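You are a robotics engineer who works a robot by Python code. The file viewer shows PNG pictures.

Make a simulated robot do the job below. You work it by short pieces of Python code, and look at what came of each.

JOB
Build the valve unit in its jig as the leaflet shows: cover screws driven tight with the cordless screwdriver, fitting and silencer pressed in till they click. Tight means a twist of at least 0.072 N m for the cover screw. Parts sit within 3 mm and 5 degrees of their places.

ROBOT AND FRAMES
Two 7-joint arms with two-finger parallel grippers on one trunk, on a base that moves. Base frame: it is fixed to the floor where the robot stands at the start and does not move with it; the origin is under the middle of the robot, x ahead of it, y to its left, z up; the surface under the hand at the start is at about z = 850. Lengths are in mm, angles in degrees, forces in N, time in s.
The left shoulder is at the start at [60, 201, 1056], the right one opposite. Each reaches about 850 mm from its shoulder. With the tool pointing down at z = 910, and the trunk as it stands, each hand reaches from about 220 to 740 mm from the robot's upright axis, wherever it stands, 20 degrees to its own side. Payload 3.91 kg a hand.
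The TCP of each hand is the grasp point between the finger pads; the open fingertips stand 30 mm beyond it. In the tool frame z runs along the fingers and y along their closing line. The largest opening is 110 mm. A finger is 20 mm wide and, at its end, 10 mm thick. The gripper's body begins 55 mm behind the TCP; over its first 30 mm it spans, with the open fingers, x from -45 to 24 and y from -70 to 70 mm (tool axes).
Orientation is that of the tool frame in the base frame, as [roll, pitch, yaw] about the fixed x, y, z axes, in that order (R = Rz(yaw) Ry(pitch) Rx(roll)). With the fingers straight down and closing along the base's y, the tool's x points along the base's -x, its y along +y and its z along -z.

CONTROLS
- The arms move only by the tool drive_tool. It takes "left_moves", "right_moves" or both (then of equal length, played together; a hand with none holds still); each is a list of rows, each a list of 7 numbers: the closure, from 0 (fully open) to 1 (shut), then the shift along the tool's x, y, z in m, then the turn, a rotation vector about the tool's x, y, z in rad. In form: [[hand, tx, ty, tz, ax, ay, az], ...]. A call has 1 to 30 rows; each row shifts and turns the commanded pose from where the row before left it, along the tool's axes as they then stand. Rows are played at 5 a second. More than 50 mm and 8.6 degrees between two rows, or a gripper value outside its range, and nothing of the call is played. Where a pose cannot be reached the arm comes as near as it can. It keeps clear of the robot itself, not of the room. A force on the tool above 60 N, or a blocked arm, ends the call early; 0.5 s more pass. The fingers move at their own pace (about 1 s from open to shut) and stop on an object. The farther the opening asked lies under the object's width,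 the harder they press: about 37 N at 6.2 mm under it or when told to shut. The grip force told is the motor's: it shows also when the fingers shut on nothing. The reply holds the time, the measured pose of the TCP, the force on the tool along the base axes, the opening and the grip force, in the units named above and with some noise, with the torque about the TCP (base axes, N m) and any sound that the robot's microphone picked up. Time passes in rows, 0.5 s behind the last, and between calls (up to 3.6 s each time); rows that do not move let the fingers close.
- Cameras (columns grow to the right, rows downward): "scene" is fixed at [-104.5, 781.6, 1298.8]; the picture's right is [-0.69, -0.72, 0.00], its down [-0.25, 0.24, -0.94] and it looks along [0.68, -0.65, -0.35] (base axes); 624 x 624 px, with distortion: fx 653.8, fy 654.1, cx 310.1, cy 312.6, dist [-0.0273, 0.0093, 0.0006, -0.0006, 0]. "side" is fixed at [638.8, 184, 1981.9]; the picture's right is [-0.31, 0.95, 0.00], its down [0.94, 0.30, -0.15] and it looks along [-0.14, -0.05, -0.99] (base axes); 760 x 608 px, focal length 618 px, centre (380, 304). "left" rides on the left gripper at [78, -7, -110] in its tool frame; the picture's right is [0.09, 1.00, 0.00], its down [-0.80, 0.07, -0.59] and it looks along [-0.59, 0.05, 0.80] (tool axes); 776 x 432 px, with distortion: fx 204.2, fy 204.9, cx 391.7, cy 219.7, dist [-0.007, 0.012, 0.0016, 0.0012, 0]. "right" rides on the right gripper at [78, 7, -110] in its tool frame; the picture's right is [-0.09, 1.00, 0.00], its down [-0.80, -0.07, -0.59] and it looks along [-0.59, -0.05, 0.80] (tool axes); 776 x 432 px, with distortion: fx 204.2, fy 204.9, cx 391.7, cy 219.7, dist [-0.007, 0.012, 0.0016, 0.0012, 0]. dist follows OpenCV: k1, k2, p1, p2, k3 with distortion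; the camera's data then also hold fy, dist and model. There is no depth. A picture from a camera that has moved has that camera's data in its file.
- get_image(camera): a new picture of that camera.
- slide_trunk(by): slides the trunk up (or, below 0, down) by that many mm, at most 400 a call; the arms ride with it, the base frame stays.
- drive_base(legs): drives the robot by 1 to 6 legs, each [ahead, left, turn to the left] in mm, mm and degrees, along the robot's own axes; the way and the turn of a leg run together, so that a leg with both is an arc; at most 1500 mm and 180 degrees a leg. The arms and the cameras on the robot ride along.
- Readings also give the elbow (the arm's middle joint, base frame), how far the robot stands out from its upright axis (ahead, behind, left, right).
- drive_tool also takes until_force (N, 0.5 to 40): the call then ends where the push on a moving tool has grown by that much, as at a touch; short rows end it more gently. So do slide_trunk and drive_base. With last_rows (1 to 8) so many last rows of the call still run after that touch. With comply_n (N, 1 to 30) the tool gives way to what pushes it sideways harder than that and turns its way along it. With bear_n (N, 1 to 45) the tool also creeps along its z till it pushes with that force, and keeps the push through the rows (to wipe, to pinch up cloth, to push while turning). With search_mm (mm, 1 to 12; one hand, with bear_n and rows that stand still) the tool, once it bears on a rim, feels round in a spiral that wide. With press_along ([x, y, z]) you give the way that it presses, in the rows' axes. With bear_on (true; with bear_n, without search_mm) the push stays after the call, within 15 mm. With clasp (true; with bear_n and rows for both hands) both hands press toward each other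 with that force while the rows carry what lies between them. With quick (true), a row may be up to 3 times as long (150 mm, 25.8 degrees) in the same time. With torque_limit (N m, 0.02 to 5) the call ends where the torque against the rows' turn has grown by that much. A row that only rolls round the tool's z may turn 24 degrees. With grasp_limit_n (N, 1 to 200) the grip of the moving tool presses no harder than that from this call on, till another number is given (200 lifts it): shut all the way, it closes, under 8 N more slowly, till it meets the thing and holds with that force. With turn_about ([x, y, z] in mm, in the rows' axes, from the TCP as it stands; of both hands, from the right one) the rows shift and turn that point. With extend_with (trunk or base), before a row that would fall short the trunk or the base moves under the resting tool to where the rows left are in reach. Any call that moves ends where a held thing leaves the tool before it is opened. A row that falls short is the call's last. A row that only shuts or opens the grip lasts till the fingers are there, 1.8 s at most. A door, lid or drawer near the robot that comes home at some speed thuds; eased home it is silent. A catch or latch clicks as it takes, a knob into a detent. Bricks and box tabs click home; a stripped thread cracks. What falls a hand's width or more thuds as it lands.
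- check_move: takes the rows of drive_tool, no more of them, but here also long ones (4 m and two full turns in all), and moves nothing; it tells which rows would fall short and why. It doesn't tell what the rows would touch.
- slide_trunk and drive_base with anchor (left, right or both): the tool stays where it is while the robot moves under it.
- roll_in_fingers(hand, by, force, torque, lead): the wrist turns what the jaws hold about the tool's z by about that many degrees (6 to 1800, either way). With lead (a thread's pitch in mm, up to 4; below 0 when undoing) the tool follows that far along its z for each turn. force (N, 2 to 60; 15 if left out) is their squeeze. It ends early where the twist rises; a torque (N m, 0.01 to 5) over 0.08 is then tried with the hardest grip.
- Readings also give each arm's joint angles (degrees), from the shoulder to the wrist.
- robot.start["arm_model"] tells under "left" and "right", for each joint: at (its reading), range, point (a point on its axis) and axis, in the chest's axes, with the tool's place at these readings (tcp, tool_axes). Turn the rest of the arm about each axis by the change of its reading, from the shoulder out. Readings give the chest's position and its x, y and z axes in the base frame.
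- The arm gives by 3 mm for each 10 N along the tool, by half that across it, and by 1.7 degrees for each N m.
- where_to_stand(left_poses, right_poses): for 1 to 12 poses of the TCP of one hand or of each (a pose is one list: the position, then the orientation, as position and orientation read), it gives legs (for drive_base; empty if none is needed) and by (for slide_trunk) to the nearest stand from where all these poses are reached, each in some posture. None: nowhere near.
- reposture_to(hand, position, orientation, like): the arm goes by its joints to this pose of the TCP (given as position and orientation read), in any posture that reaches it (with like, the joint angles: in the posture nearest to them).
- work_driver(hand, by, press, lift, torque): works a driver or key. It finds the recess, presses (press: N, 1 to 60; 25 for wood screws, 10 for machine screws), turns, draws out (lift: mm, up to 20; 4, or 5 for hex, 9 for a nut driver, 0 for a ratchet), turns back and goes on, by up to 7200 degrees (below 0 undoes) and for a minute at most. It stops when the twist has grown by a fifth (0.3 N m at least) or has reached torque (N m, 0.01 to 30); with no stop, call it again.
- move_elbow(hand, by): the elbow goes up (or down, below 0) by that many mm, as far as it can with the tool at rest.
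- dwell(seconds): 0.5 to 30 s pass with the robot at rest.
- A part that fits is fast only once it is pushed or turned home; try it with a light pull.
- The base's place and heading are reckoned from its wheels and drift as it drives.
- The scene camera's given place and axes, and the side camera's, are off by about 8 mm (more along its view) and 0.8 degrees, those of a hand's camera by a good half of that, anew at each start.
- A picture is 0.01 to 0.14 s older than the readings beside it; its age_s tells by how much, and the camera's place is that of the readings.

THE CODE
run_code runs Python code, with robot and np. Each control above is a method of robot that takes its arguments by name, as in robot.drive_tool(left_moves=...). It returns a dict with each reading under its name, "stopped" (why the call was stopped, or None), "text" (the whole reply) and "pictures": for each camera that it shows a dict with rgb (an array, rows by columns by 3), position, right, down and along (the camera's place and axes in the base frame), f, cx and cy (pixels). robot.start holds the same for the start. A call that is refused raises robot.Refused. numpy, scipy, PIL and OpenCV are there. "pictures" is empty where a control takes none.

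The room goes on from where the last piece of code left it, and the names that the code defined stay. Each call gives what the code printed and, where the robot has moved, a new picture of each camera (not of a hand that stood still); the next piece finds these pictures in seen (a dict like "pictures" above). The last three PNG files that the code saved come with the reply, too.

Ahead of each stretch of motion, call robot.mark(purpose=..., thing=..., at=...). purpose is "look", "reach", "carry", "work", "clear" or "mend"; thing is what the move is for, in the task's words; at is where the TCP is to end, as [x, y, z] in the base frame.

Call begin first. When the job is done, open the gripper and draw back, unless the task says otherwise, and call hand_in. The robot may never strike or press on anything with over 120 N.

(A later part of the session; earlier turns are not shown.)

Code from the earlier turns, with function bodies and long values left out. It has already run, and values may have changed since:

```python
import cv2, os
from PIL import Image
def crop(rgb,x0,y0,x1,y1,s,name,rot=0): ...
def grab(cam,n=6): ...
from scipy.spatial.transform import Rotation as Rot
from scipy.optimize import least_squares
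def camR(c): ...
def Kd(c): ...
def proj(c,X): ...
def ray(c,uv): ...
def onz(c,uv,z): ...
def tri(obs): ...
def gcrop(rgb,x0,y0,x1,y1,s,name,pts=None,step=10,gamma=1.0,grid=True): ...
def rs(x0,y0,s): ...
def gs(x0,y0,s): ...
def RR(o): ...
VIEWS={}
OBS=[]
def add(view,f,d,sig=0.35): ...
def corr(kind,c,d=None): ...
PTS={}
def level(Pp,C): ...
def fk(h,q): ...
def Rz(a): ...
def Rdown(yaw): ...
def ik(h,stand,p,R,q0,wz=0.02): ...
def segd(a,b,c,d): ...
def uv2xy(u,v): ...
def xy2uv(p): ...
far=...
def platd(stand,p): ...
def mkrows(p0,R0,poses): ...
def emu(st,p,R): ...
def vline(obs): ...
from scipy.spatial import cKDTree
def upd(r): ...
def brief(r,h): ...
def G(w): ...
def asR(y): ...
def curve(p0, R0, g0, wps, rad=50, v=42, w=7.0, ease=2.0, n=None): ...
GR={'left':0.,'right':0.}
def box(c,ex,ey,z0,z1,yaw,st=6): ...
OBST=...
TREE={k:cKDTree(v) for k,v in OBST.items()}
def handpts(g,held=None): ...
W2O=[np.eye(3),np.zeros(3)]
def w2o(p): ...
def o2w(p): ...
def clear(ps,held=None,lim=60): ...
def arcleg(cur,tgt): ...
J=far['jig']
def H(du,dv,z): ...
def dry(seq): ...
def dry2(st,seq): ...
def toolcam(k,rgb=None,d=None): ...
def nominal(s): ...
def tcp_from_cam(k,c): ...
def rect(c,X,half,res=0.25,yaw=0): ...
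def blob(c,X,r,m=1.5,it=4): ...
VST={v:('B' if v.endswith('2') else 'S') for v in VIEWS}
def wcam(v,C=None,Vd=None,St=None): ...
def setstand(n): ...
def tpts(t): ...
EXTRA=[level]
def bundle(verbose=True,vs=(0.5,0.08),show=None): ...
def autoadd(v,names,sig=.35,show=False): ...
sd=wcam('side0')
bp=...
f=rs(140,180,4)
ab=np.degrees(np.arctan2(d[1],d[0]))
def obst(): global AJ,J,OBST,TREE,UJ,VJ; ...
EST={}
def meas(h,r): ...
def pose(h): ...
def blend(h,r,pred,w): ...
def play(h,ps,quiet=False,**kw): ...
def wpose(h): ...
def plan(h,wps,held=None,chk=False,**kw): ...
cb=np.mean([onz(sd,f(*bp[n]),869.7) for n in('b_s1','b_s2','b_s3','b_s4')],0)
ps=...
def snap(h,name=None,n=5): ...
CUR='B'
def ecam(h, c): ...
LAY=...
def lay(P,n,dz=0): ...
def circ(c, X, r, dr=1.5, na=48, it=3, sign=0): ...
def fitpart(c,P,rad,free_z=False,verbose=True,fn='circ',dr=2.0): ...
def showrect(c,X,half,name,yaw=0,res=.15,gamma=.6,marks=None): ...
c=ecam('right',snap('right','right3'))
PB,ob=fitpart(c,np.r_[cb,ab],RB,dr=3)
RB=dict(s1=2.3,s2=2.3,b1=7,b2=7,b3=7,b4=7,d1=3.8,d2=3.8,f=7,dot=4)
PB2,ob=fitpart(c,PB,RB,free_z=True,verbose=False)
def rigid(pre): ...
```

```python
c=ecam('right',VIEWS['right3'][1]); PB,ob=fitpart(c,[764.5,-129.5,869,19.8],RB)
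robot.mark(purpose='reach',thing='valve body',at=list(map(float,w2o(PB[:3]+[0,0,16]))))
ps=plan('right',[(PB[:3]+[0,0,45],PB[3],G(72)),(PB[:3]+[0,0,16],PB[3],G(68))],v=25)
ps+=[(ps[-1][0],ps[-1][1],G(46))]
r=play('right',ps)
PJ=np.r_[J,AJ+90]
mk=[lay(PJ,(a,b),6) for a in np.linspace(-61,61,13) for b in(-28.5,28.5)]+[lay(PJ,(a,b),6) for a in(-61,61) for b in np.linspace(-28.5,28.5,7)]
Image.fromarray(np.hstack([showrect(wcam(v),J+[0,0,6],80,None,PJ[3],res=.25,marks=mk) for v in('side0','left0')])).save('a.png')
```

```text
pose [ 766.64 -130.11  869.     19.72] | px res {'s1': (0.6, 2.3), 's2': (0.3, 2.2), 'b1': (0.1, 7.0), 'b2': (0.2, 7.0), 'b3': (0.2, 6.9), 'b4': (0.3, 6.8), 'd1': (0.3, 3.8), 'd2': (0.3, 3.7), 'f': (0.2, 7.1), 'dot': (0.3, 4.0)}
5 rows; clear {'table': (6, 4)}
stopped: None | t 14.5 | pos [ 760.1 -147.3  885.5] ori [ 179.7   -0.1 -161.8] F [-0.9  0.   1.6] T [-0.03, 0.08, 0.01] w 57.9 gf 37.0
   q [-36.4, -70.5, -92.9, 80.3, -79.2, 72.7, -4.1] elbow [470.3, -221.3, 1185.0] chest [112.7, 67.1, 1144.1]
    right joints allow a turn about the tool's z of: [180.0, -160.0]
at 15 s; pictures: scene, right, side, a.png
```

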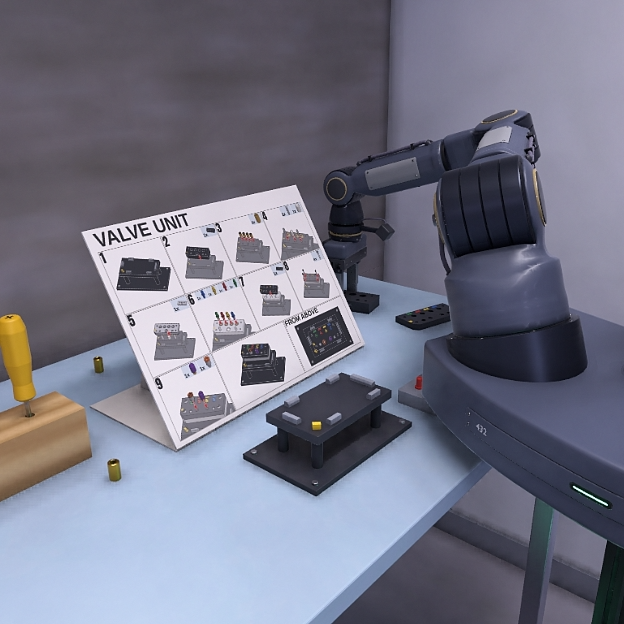

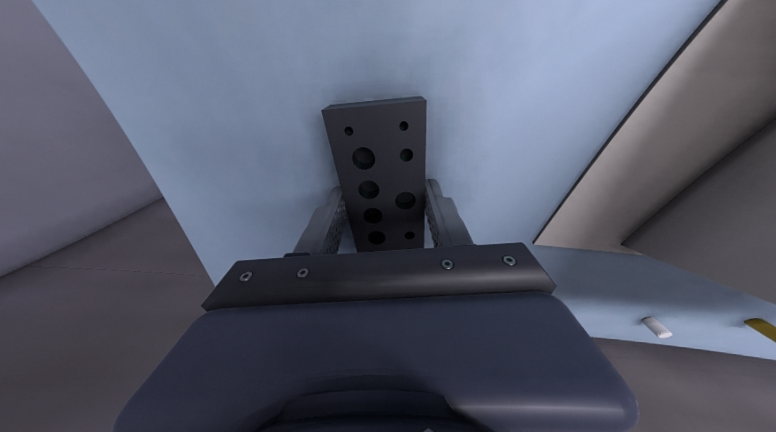

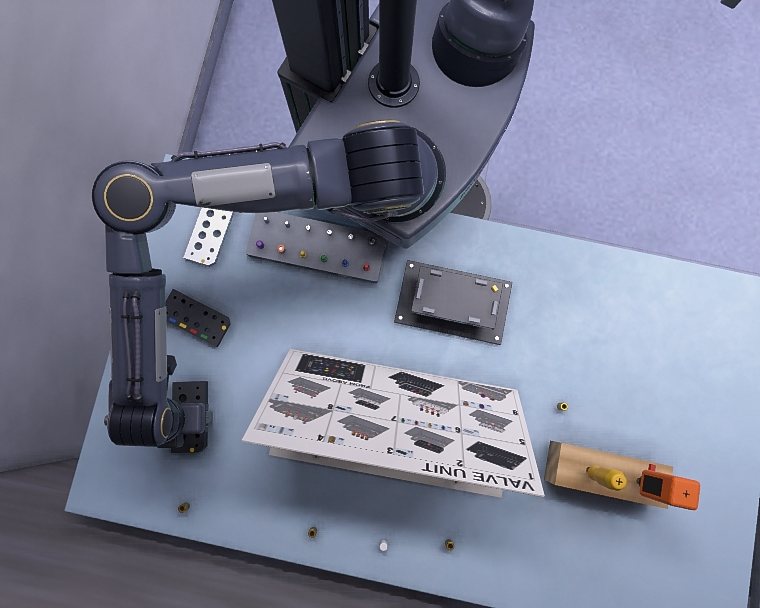

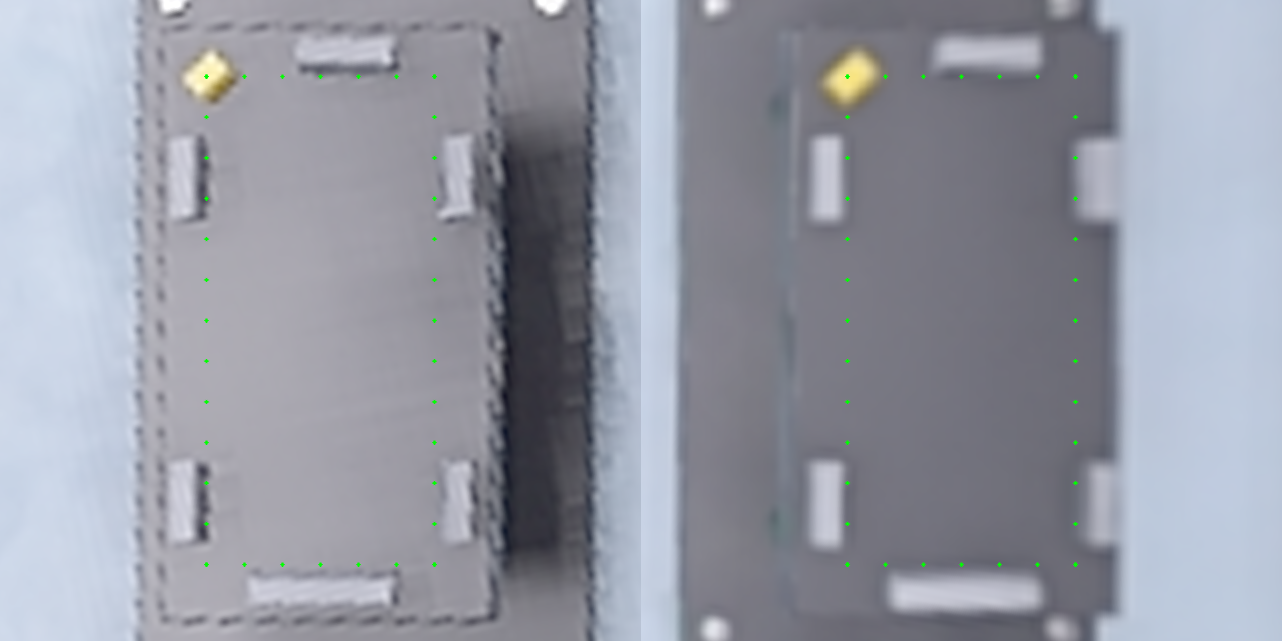

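```python
def inhand(h,c,P,rad,verbose=True):
    # level part seen in the hand -> its pose in the tool frame (origin, axes)
    p,R=wpose(h); Q,ob=fitpart(c,P,rad,free_z=True,verbose=verbose)
    return R.T@(Q[:3]-p),R.T@Rz(Q[3]),Q
c=ecam('right',snap('right','right4'))
RBh={n:RB[n] for n in('s1','s2','b1','b2','b3','d1','f')}
tb,Rb,Q=inhand('right',c,PB,RBh); print(tb,Rb.round(3),wpose('right')[0])
def tool_for(P,t,Rt):
    # level TCP pose that puts the held part at P
    yawp=np.degrees(np.arctan2((Rdown(0)@Rt)[1,0],(Rdown(0)@Rt)[0,0])); y=P[3]-yawp
    return np.array(P[:3])-Rdown(y)@t,y
held=box((0,0),62,29,16,36,0)
pj,yj=tool_for(np.r_[J+[0,0,20],AJ+90],tb,Rb); print(pj,yj)
p0=wpose('right')[0]; g=GR['right']
W=[(p0+[-5,0,70],PB[3],g,40),([590,-100,985],40,g),([525,130,985],78,g),([490,250,980],yj,g),(pj+[0,0,28],yj,g)]
ps=plan('right',W,held,rad=70)
ps2=ps+[(w2o(pj),ps[-1][1],g)]
print(robot.check_move(right_moves=mkrows(*pose('right'),ps2))['text'])
```

```text
pose [ 766.51 -130.42  867.43   19.74] | px res {'s1': (0.2, 2.4), 's2': (0.1, 2.4), 'b1': (0.1, 7.1), 'b2': (0.1, 7.1), 'b3': (0.1, 7.0), 'd1': (0.0, 3.9), 'f': (0.1, 7.2)}
[ 0.08 -0.29 17.75] [[-1.  0.  0.]
 [ 0.  1.  0.]
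 [-0.  0. -1.]] [ 766.5  -130.15  885.17]
[420.14 259.38 943.37] 95.84479695458619
18 rows; clear {'table': (10, 0), 'leaflet': (23, 8), 'jig': (21, 17)}
every row is in reach
at 15 s; pictures: scene, side
```

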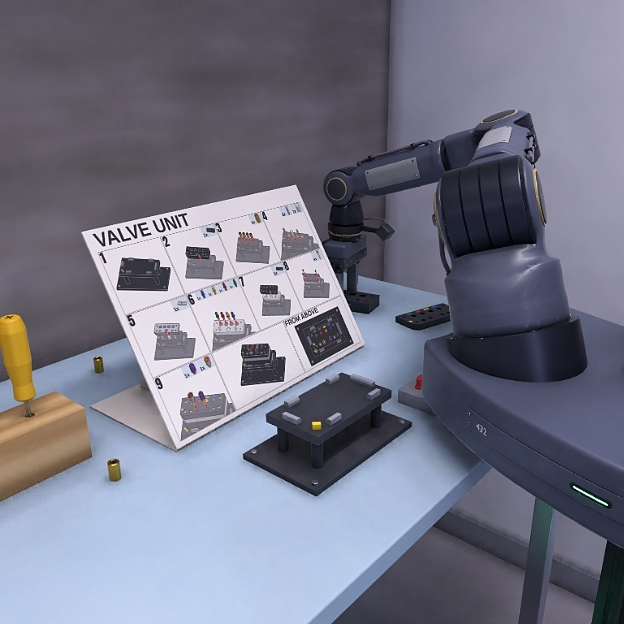

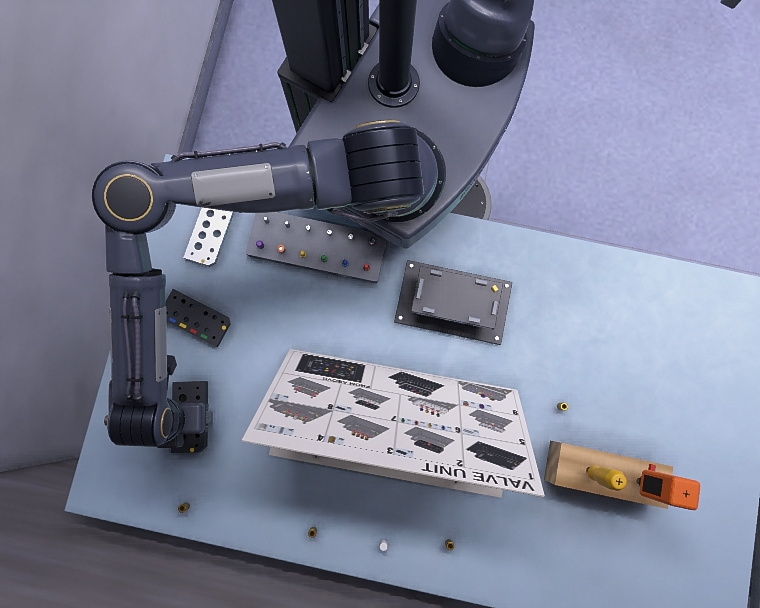

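```python
W=[(p0+[-5,0,70],PB[3],g,40),([570,-105,985],40,g),([520,130,985],78,g),([485,250,980],yj,g),(pj+[0,0,26],yj,g)]
ps=plan('right',W,held,rad=70,v=38)
t=robot.check_move(right_moves=mkrows(*pose('right'),ps+[(w2o(pj),ps[-1][1],g)]))['text']; print(t)
if t.startswith('every'):
    robot.mark(purpose='carry',thing='valve body',at=list(map(float,w2o(pj))))
    r=play('right',ps); print(wpose('right')[0])
    c=ecam('right',snap('right','right5'))
    gcrop(c['rgb'],270,40,500,260,5,'a.png',proj(c,[PTS[n] for n in PTS if n.startswith('j_')]),gamma=.6)
```

```text
20 rows; clear {'table': (9, 0), 'leaflet': (34, 9), 'jig': (19, 19)}
every row is in reach
stopped: None | t 19.5 | pos [426.8 252.5 968.6] ori [180.   -0.2 -85.8] F [-0.5  0.1 -1.3] T [0.03, -0.04, -0.01] w 57.9 gf 37.0
   q [-99.2, -39.6, -99.0, 143.7, -74.5, 62.9, 37.5] elbow [608.5, 44.9, 1313.8] chest [112.7, 69.2, 1144.9]
    right joints allow a turn about the tool's z of: [150.0, -210.0]
[421.58 260.07 968.83]
at 20 s; pictures: scene, right, side, a.png
```

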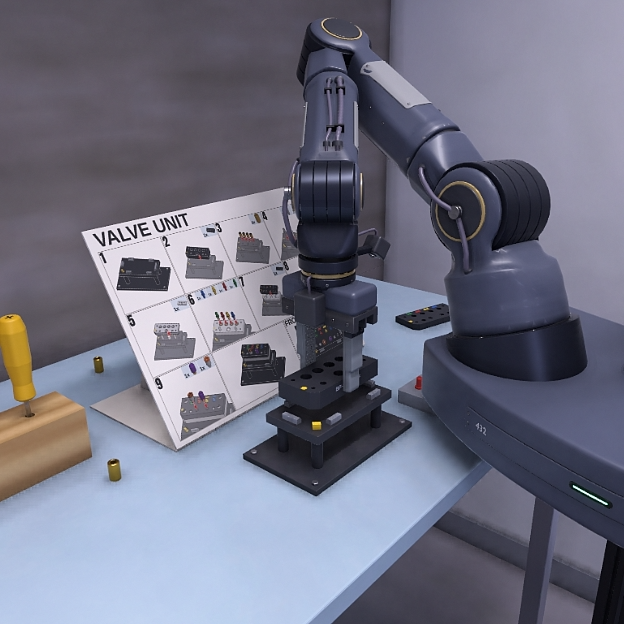

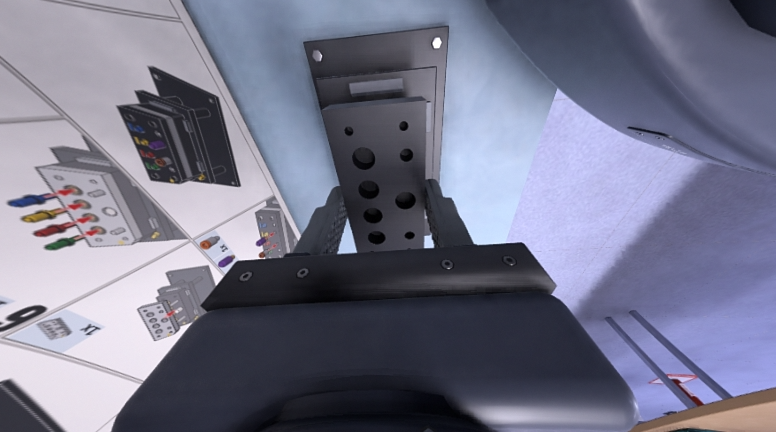

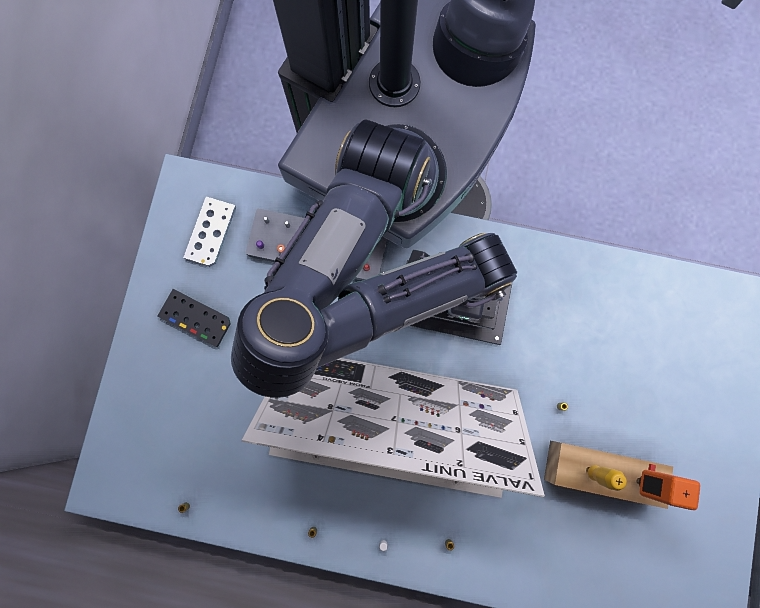

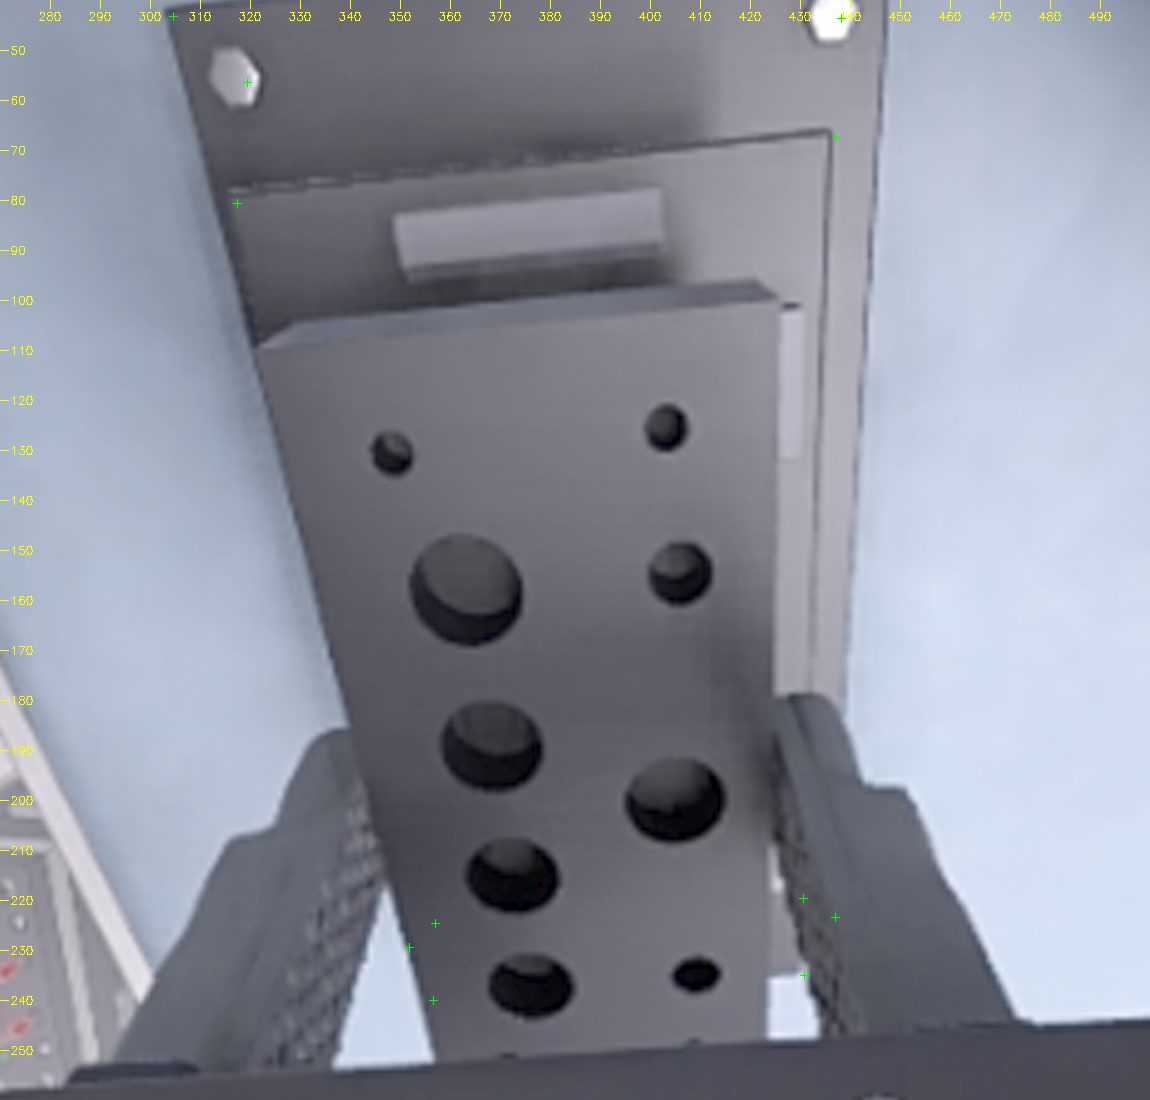

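```python
add('right5',gs(270,40,5),dict(j_bfr=(234,77),j_bnr=(831,18),j_pfr=(165,9),j_tfr=(226,188),j_tnr=(832,128)),.35)
OBS[:]=[o for o in OBS if not(o[0]=='left2' and o[1]=='j_tnl')]
def jigsym(Pp,C):
    r=[]; cs=[]; ds=[]
    for a in 'btp':
        A,B,Cc,D=[Pp['j_'+a+n][:2] for n in('nr','nl','fl','fr')]
        r+=list(A-B+Cc-D); e1=B-A+Cc-D; e2=D-A+Cc-B; r.append(e1@e2/np.linalg.norm(e1)/2); cs.append((A+B+Cc+D)/4); ds.append(np.arctan2(e1[1],e1[0]))
    r+=list((np.array(cs)-np.mean(cs,0)).ravel())+list((np.array(ds)-np.mean(ds))*150)
    return np.array(r)/.1
EXTRA.append(jigsym)
bundle(show=['right5']); setstand('B'); obst(); print(J,AJ)
def wtcp(v):
    h=VIEWS[v][0]; c=wcam(v); t=toolcam(h); R=camR(c)@camR(t).T
    return c['position']-R@t['position'],R
def syncview(v):
    p,R=wtcp(v); EST[VIEWS[v][0]]=(w2o(p),W2O[0]@R)
print('est',wpose('right')[0]); syncview('right5'); p,R=wpose('right'); print('view',p,Rot.from_matrix(R).as_euler('xyz',degrees=True))
c=ecam('right',VIEWS['right5'][1])
tb,Rb,Q=inhand('right',c,np.r_[p+R@tb,95.8],RBh); print(tb,'offset in jig axes',Rz(-AJ)@(Q[:3]-J),Q[3]-AJ-90)
sc=corr('scene',grab('scene',4)); PJ=np.r_[J,AJ+90]
mk=[lay(Q,n) for n in LAY]+[lay(Q,q,dz) for q in[(61.5,-29),(61.5,20),(52.5,29),(-61.5,29)] for dz in(0,-20)]+[PTS[n] for n in PTS if n.startswith('j_')]
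gcrop(sc['rgb'],255,345,405,450,8,'a.png',proj(sc,mk),gamma=.5)
for n in ['j_bnr','j_pnr','j_tnr']: print(n,Rz(-AJ)@(PTS[n]-J))
```

```text
scene [-1.35 -6.46  5.79 -0.15 -0.61  0.5 ] +- [1.29 1.43 1.12 0.07 0.07 0.07]
side [-1.78 -1.19  2.95  0.26  0.25 -0.16] +- [2.63 2.53 1.17 0.13 0.13 0.07]
left [ 5.15  0.08 -6.58  0.4  -0.05  0.13] +- [0.14 0.41 0.83 0.09 0.06 0.06]
right [ 3.28  0.41  1.26  0.18  0.7  -0.06] +- [0.27 0.41 0.8  0.1  0.07 0.05]
tool [  9.54  30.1   55.06  23.07 -62.94  24.72  44.99] stands {'B': array([ 2.48, -4.15,  1.6 ])}
right5 rms 0.38 [-0.21 -0.07 -0.32  0.07  0.03 -0.04] []
scene0 rms 0.38  [('l_br', 1.7)]
[420.08 259.09 905.84] 5.834245764340793
est [421.43 259.89 968.83]
view [420.16 261.03 968.14] [179.84  -0.12 -84.22]
pose [420.45 260.78 950.38  95.8 ] | px res {'s1': (0.1, 2.4), 's2': (0.1, 2.4), 'b1': (0.1, 7.1), 'b2': (0.1, 7.0), 'b3': (0.1, 6.9), 'd1': (0.1, 3.9), 'f': (0.2, 7.1)}
[ 0.24 -0.31 17.76] offset in jig axes [ 0.55  1.63 44.53] -0.0354330639777487
j_bnr [-50.08 -89.64 -49.1 ]
j_pnr [-59.46 -99.43 -51.9 ]
j_tnr [-41.55 -74.69  -0.  ]
at 20 s; pictures: a.png
```

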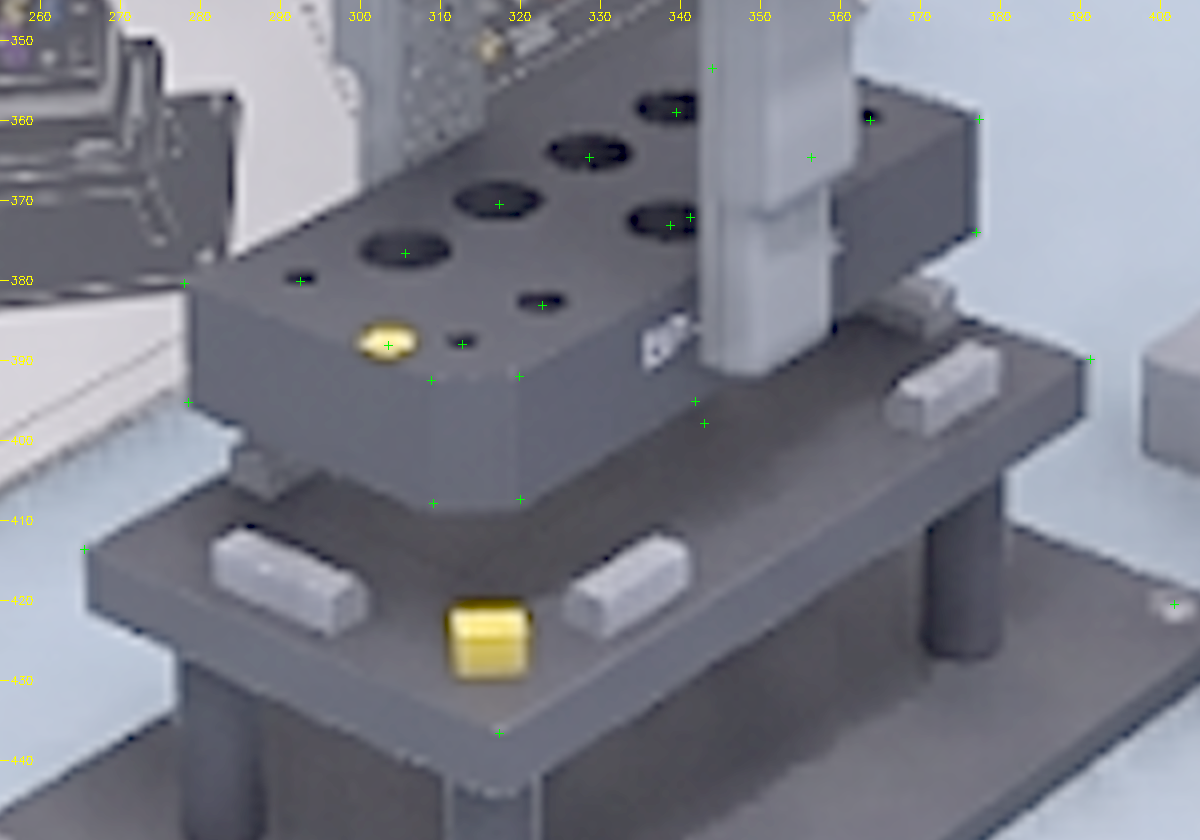

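```python
pj,yj=tool_for(np.r_[J+[0,0,21],AJ+90],tb,Rb); g=GR['right']
ps=[(w2o(pj+[0,0,dz]),W2O[0]@Rdown(yj),g) for dz in (19,14,10,7,4,1.5,-1,-3)]
r=play('right',ps,until_force=7); print(wpose('right')[0],pj)
c=ecam('right',snap('right','right6')); t2,R2,Q=inhand('right',c,np.r_[J+[0,0,21],AJ+90],RBh); print(t2)
sc=corr('scene',grab('scene',4))
mk=[lay(Q,n) for n in LAY]+[lay(Q,q,dz) for q in[(61.5,-29),(61.5,20),(52.5,29),(-61.5,29)] for dz in(0,-21)]
gcrop(sc['rgb'],255,355,405,450,8,'a.png',proj(sc,mk),gamma=.5);
```

```text
stopped: stopped in row 8 (right hand): the force on the tool changed by as much as was asked; the commanded pose now lies on the row's line, as far along as the tool got | t 21.7 | pos [424.6 250.6 946.6] ori [180.   -0.2 -85.7] F [ 1.2 -0.8 -0.2] T [0.09, 0.04, 0.02] w 57.9 gf 37.1
   q [-102.5, -43.2, -106.1, 144.5, -81.9, 61.9, 41.4] elbow [622.9, 60.0, 1299.7] chest [112.8, 69.2, 1144.8]
    right joints allow a turn about the tool's z of: [130.0, -210.0] / stopped in row 8 (right hand): the force on the tool changed by as much as was asked; the commanded pose now lies on the row's line, as far along as the tool got
[419.9  258.23 946.6 ] [419.74 259.3  944.6 ]
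pose [420.25 257.95 928.86  95.91] | px res {'s1': (0.1, 2.4), 's2': (0.1, 2.4), 'b1': (0.1, 7.1), 'b2': (0.1, 7.0), 'b3': (0.1, 6.9), 'd1': (0.1, 3.9), 'f': (0.2, 7.1)}
[ 0.25 -0.32 17.74]
at 22 s; pictures: scene, right, side, a.png
```

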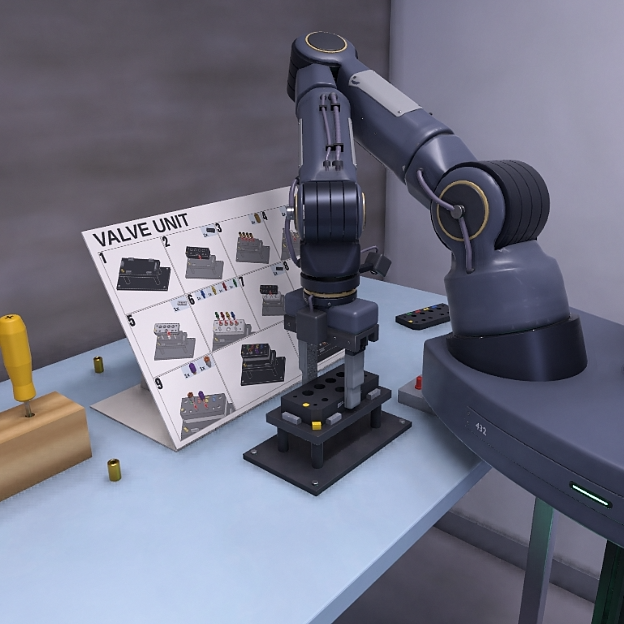

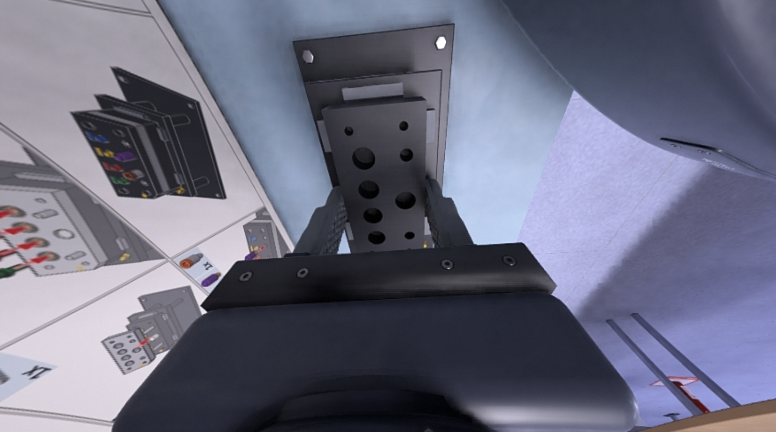

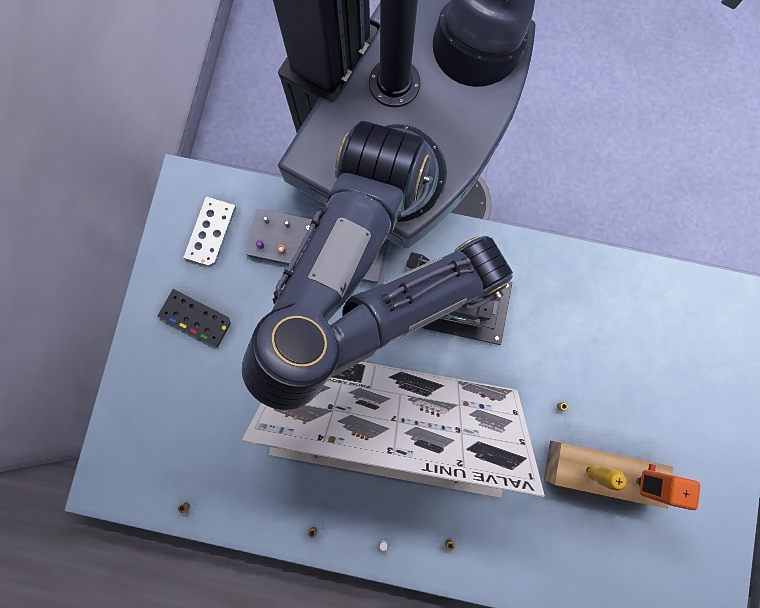

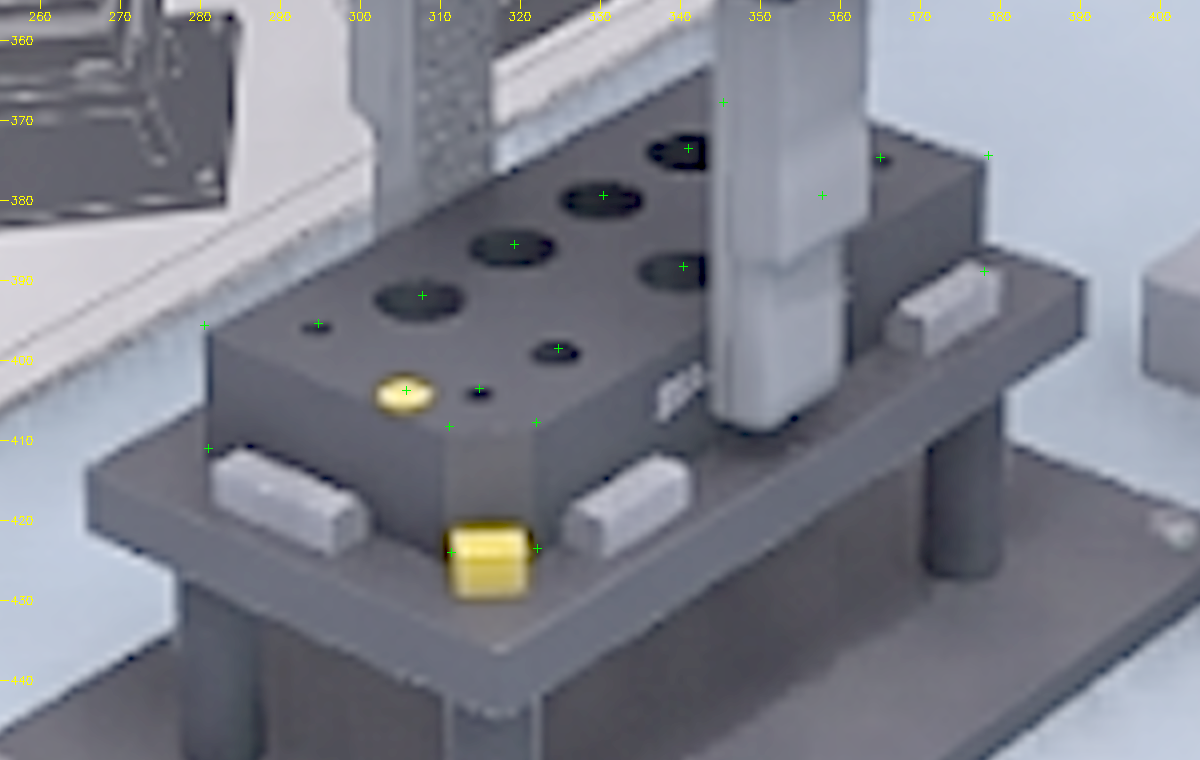

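```python
ZT=847.2; sd=wcam('side0')
SL={n:onz(sd,rs(150,470,4)(*q),870.5) for n,q in [('sl1',(127,154)),('sl2',(648,254)),('filt',(934,306)),('sl3',(1201,303))]}; print(SL)
PB=np.r_[J+[0,0,22.2],AJ+90]
OBST['jig']=np.vstack([OBST['jig'],box(J,29,62,906,928,AJ)]); TREE['jig']=cKDTree(OBST['jig'])
p0,R0=wpose('right')
robot.mark(purpose='clear',thing='valve body',at=list(map(float,w2o(p0+[0,0,45]))))
r=play('right',[(pose('right')[0],pose('right')[1],G(70))],quiet=True)
robot.mark(purpose='reach',thing='brass sleeve',at=list(map(float,w2o(SL['sl1']+[0,0,21]))))
W=[(p0+[0,0,42],yj,G(70),20),([485,250,995],yj,G(65)),([520,130,995],75,G(55)),([575,-105,990],35,G(45)),([830,-105,975],5,G(36)),(SL['sl1']+[0,0,55],0,G(34))]
ps=plan('right',W,rad=70)
r=play('right',ps); print(wpose('right')[0])
c=ecam('right',snap('right','right7'))
gcrop(c['rgb'],340,140,440,240,8,'a.png',proj(c,[SL['sl1'],SL['sl1']-[0,0,23]]),gamma=.7);
```

```text
{'sl1': array([913.9, -83.2, 870.5]), 'sl2': array([883.95, 143.77, 870.5 ]), 'filt': array([866.51, 267.03, 870.5 ]), 'sl3': array([830.26, 375.4 , 870.5 ])}
22 rows; clear {'jig': (6, 0), 'leaflet': (45, 14), 'wall': (32, 21), 'table': (48, 21)}
stopped: None | t 27.8 | pos [ 909.5 -105.   928.4] ori [-179.8   -0.1  178.7] F [-0.3  0.4 -0.1] T [-0.02, -0.01, -0.02] w 34.9 gf 0.0
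   q [-66.7, -67.9, -96.4, 38.1, -76.7, 84.1, 3.2] elbow [598.4, -114.9, 1168.0] chest [113.7, 67.9, 1144.6]
    right joints allow a turn about the tool's z of: [170.0, -170.0]
[914.36 -83.52 927.53]
at 28 s; pictures: scene, right, side, a.png
```

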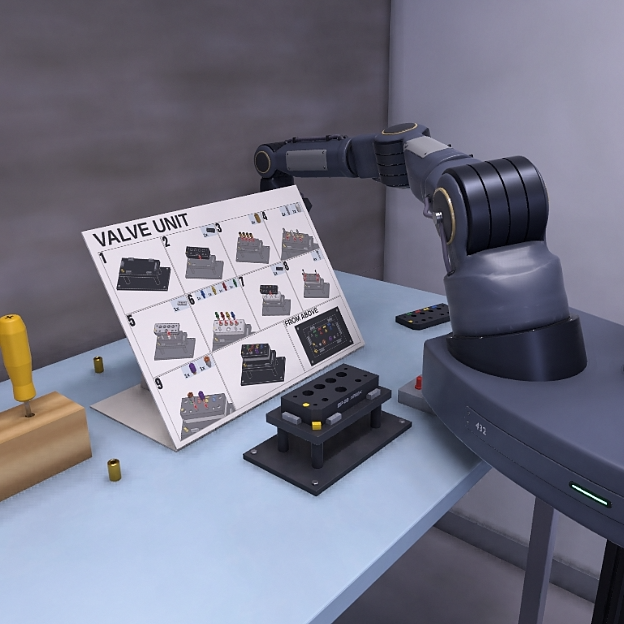

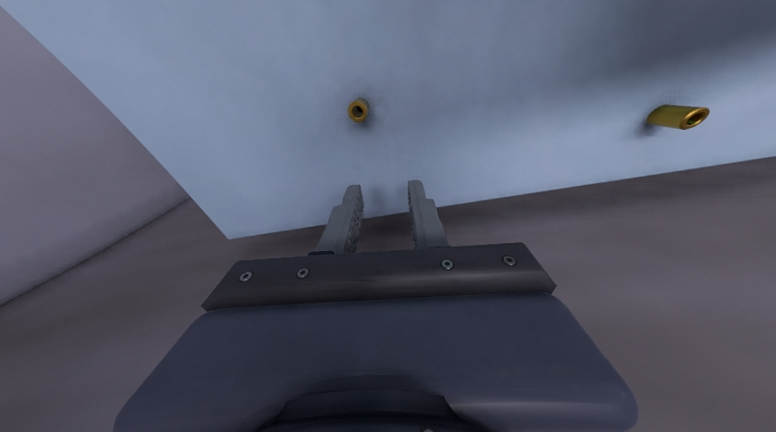

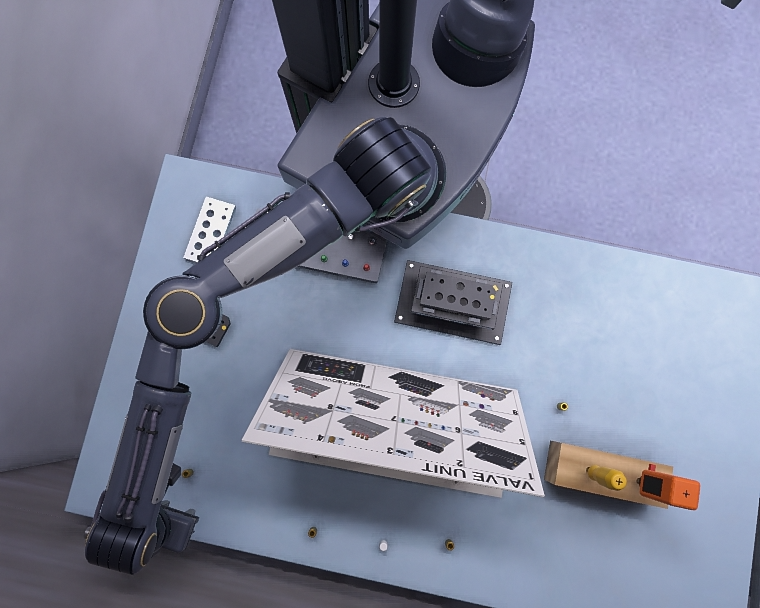

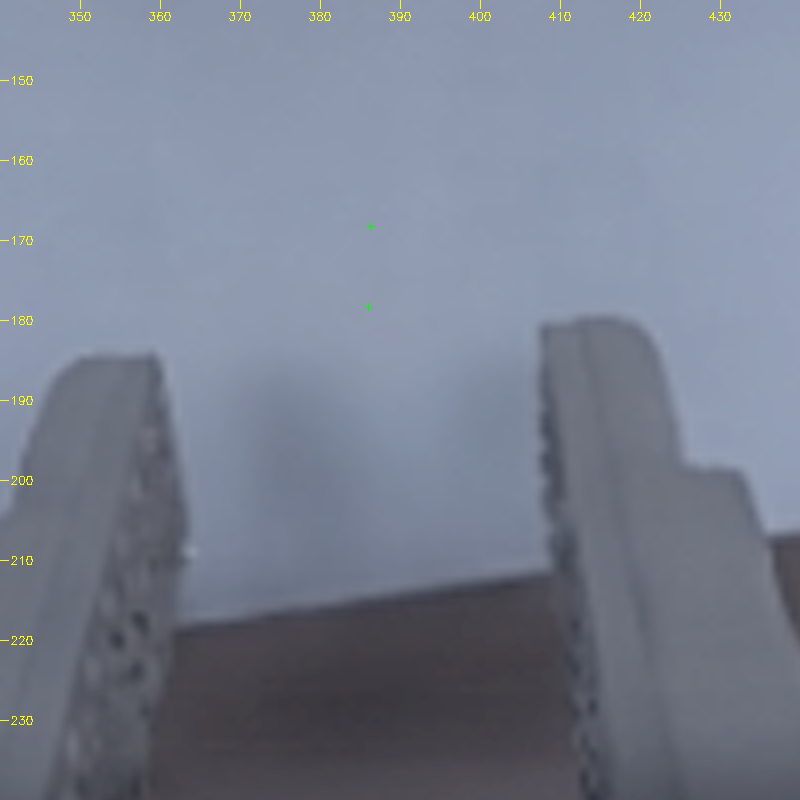

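```python
s1=corr('side',grab('side',4))
a=gcrop(c['rgb'],330,85,390,135,10,None,gamma=.7); b=gcrop(s1['rgb'],160,450,220,500,10,None,gamma=.7)
Image.fromarray(np.hstack([a,b])).save('a.png')
gcrop(c['rgb'],630,90,730,145,10,'b.png',proj(c,[SL['sl2'],SL['sl2']-[0,0,23]]),gamma=.7)
print(onz(c,(358.3,111.5),870.5),onz(s1,(187,473),870.5))
```

```text
[860.02 -98.55 870.5 ] [855.89 -94.82 870.5 ]
at 28 s; pictures: a.png, b.png
```

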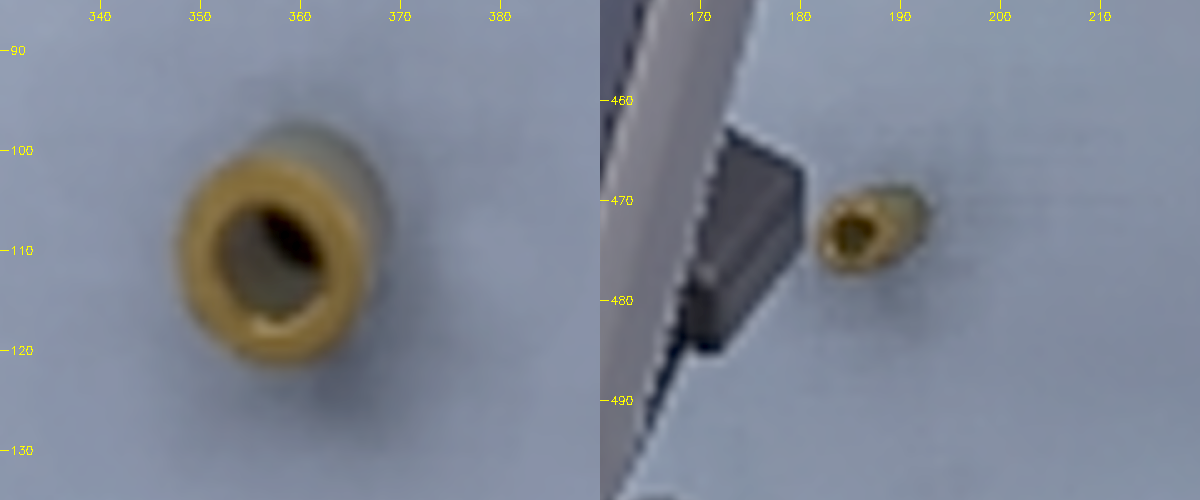

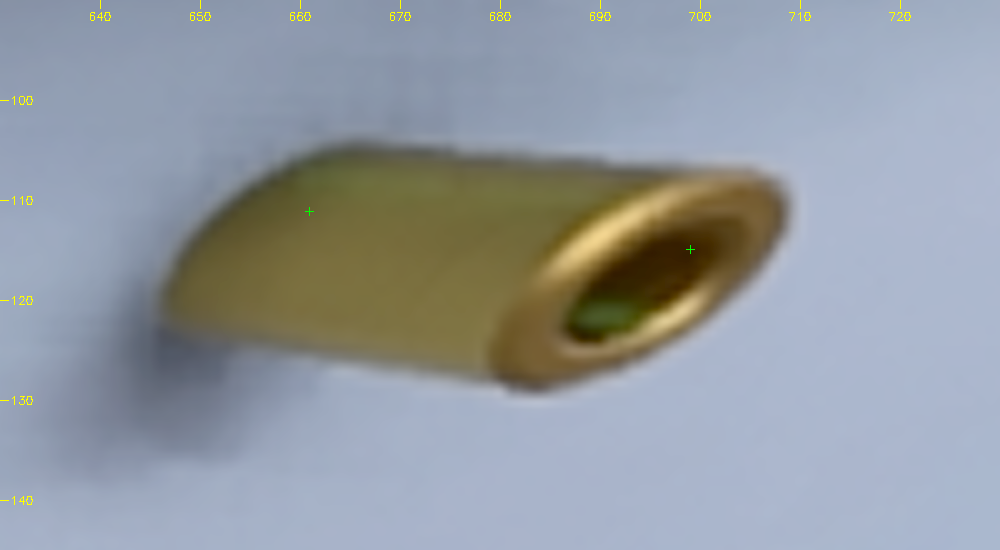

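```python
from scipy.spatial import ConvexHull
def silh(c,X,r,h,n=72):
    a=np.arange(n)*2*np.pi/n; ring=np.c_[np.cos(a),np.sin(a),0*a]*r
    return proj(c,np.vstack([X+ring,X+ring-[0,0,h]]))
def cyl(c,X,r,h,free='r',rng=(3,2,1.5)):
    # upright cylinder, top centre X: fit its outline
    X=np.array(X,float).copy(); img=np.log(c['rgb'].astype(np.float32)+15)
    for R_ in rng:
        uv=silh(c,X,r,h); hv=ConvexHull(uv).vertices; A=[];B=[];S=[]
        for i,j in zip(hv,np.roll(hv,-1)):
            L=np.linalg.norm(uv[j]-uv[i])
            for s in (np.arange(max(1,int(L)))+.5)/max(1,int(L)): A.append(i);B.append(j);S.append(s)
        A,B,S=np.array(A),np.array(B),np.array(S)[:,None]; p=uv[A]*(1-S)+uv[B]*S
        d=uv[B]-uv[A]; N=np.c_[d[:,1],-d[:,0]]/np.linalg.norm(d,axis=1)[:,None]
        t=np.arange(-R_-.5,R_+.51,.125); q=(p[:,None]+N[:,None]*t[None,:,None]).astype(np.float32)
        s=cv2.remap(img,q[...,0],q[...,1],cv2.INTER_CUBIC); g=np.linalg.norm(s[:,8:]-s[:,:-8],axis=2); tt=t[4:-4]
        j=g.argmax(1); gm=g.max(1); w=np.clip(g-.7*gm[:,None],0,None)*(abs(tt[None]-tt[j][:,None])<1); e=(w*tt).sum(1)/(w.sum(1)+1e-9)
        W=np.minimum(gm/np.median(gm),1); tg=p+N*e[:,None]
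        def res(x):
            u=silh(c,np.r_[x[:2],X[2]],x[2] if 'r' in free else r,x[3] if 'h' in free else h)
            return np.r_[W*((u[A]*(1-S)+u[B]*S-tg)*N).sum(1),1e-3*(x[2]-r),1e-3*(x[3]-h)]
        o=least_squares(res,np.r_[X[:2],r,h],loss='cauchy',f_scale=.4); X[:2]=o.x[:2]
        if 'r' in free: r=o.x[2]
        if 'h' in free: h=o.x[3]
    return X,round(float(r),2),round(float(h),1),round(float(np.median(abs(o.fun))),2)
o=cyl(c,onz(c,(357.3,111),870.5),6.8,23); print(o, circ(c,o[0],4.0,sign=1)[1:])
print('sl2',cyl(c,onz(c,(694,118),870.5),6.8,23,'rh'))
print(tri([(c,(357.3,111.3)),(s1,(185.2,473.3))]))
Ps,_=fitpart(s1,PB,{n:RB[n] for n in('b1','b2','b3','b4','f','d1','d2','dot')}); print(Rz(-AJ)@(Ps[:3]-J),Ps[3]-AJ-90)
X=circ(c,o[0],4.0,sign=1)[1]*.5+o[0]*.5
robot.mark(purpose='reach',thing='brass sleeve',at=list(map(float,w2o(X+[0,0,21]))))
ps=plan('right',[(X+[0,0,45],0,G(32)),(X+[0,0,21],0,G(26))],v=25,rad=25)
ps+=[(ps[-1][0],ps[-1][1],G(4))]
r=play('right',ps); print(wpose('right')[0],X)
c=ecam('right',snap('right'))
gcrop(c['rgb'],355,160,420,225,12,'a.png',proj(c,[X,X-[0,0,23]]),gamma=.7);
```

```text
(array([859.93, -99.36, 870.5 ]), 6.82, 23.0, 0.11) (array([859.83, -99.69, 870.5 ]), np.float64(3.8128931333902227), np.float64(0.14070632447042553))
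sl2 (array([885.98, 142.2 , 870.5 ]), 6.78, 22.3, 0.12)
(array([ 862.45, -103.2 ,  847.08]), [array([-0.5, -0.6]), array([0.1, 0.3])])
pose [420.01 258.5  928.04  96.01] | px res {'b1': (0.1, 6.8), 'b2': (0.1, 6.9), 'b3': (0.2, 6.9), 'b4': (0.2, 6.9), 'f': (0.1, 7.1), 'd1': (0.1, 3.3), 'd2': (0.1, 3.3), 'dot': (0.2, 3.9)}
[-0.12 -0.58 22.2 ] 0.1766271057752391
6 rows; clear {'wall': (36, 0), 'table': (14, 5)}
stopped: None | t 30.0 | pos [ 853.4 -117.9  888.3] ori [-179.8    0.1  178.4] F [0.5 0.8 0.4] T [-0.02, 0.01, -0.01] w 12.9 gf 33.8
   q [-54.4, -69.8, -96.6, 58.1, -77.2, 76.6, 11.0] elbow [554.1, -166.0, 1163.8] chest [113.5, 67.8, 1144.6]
    right joints allow a turn about the tool's z of: [160.0, -180.0]
[859.52 -99.04 890.38] [859.88 -99.53 870.5 ]
at 30 s; pictures: scene, right, side, a.png
```

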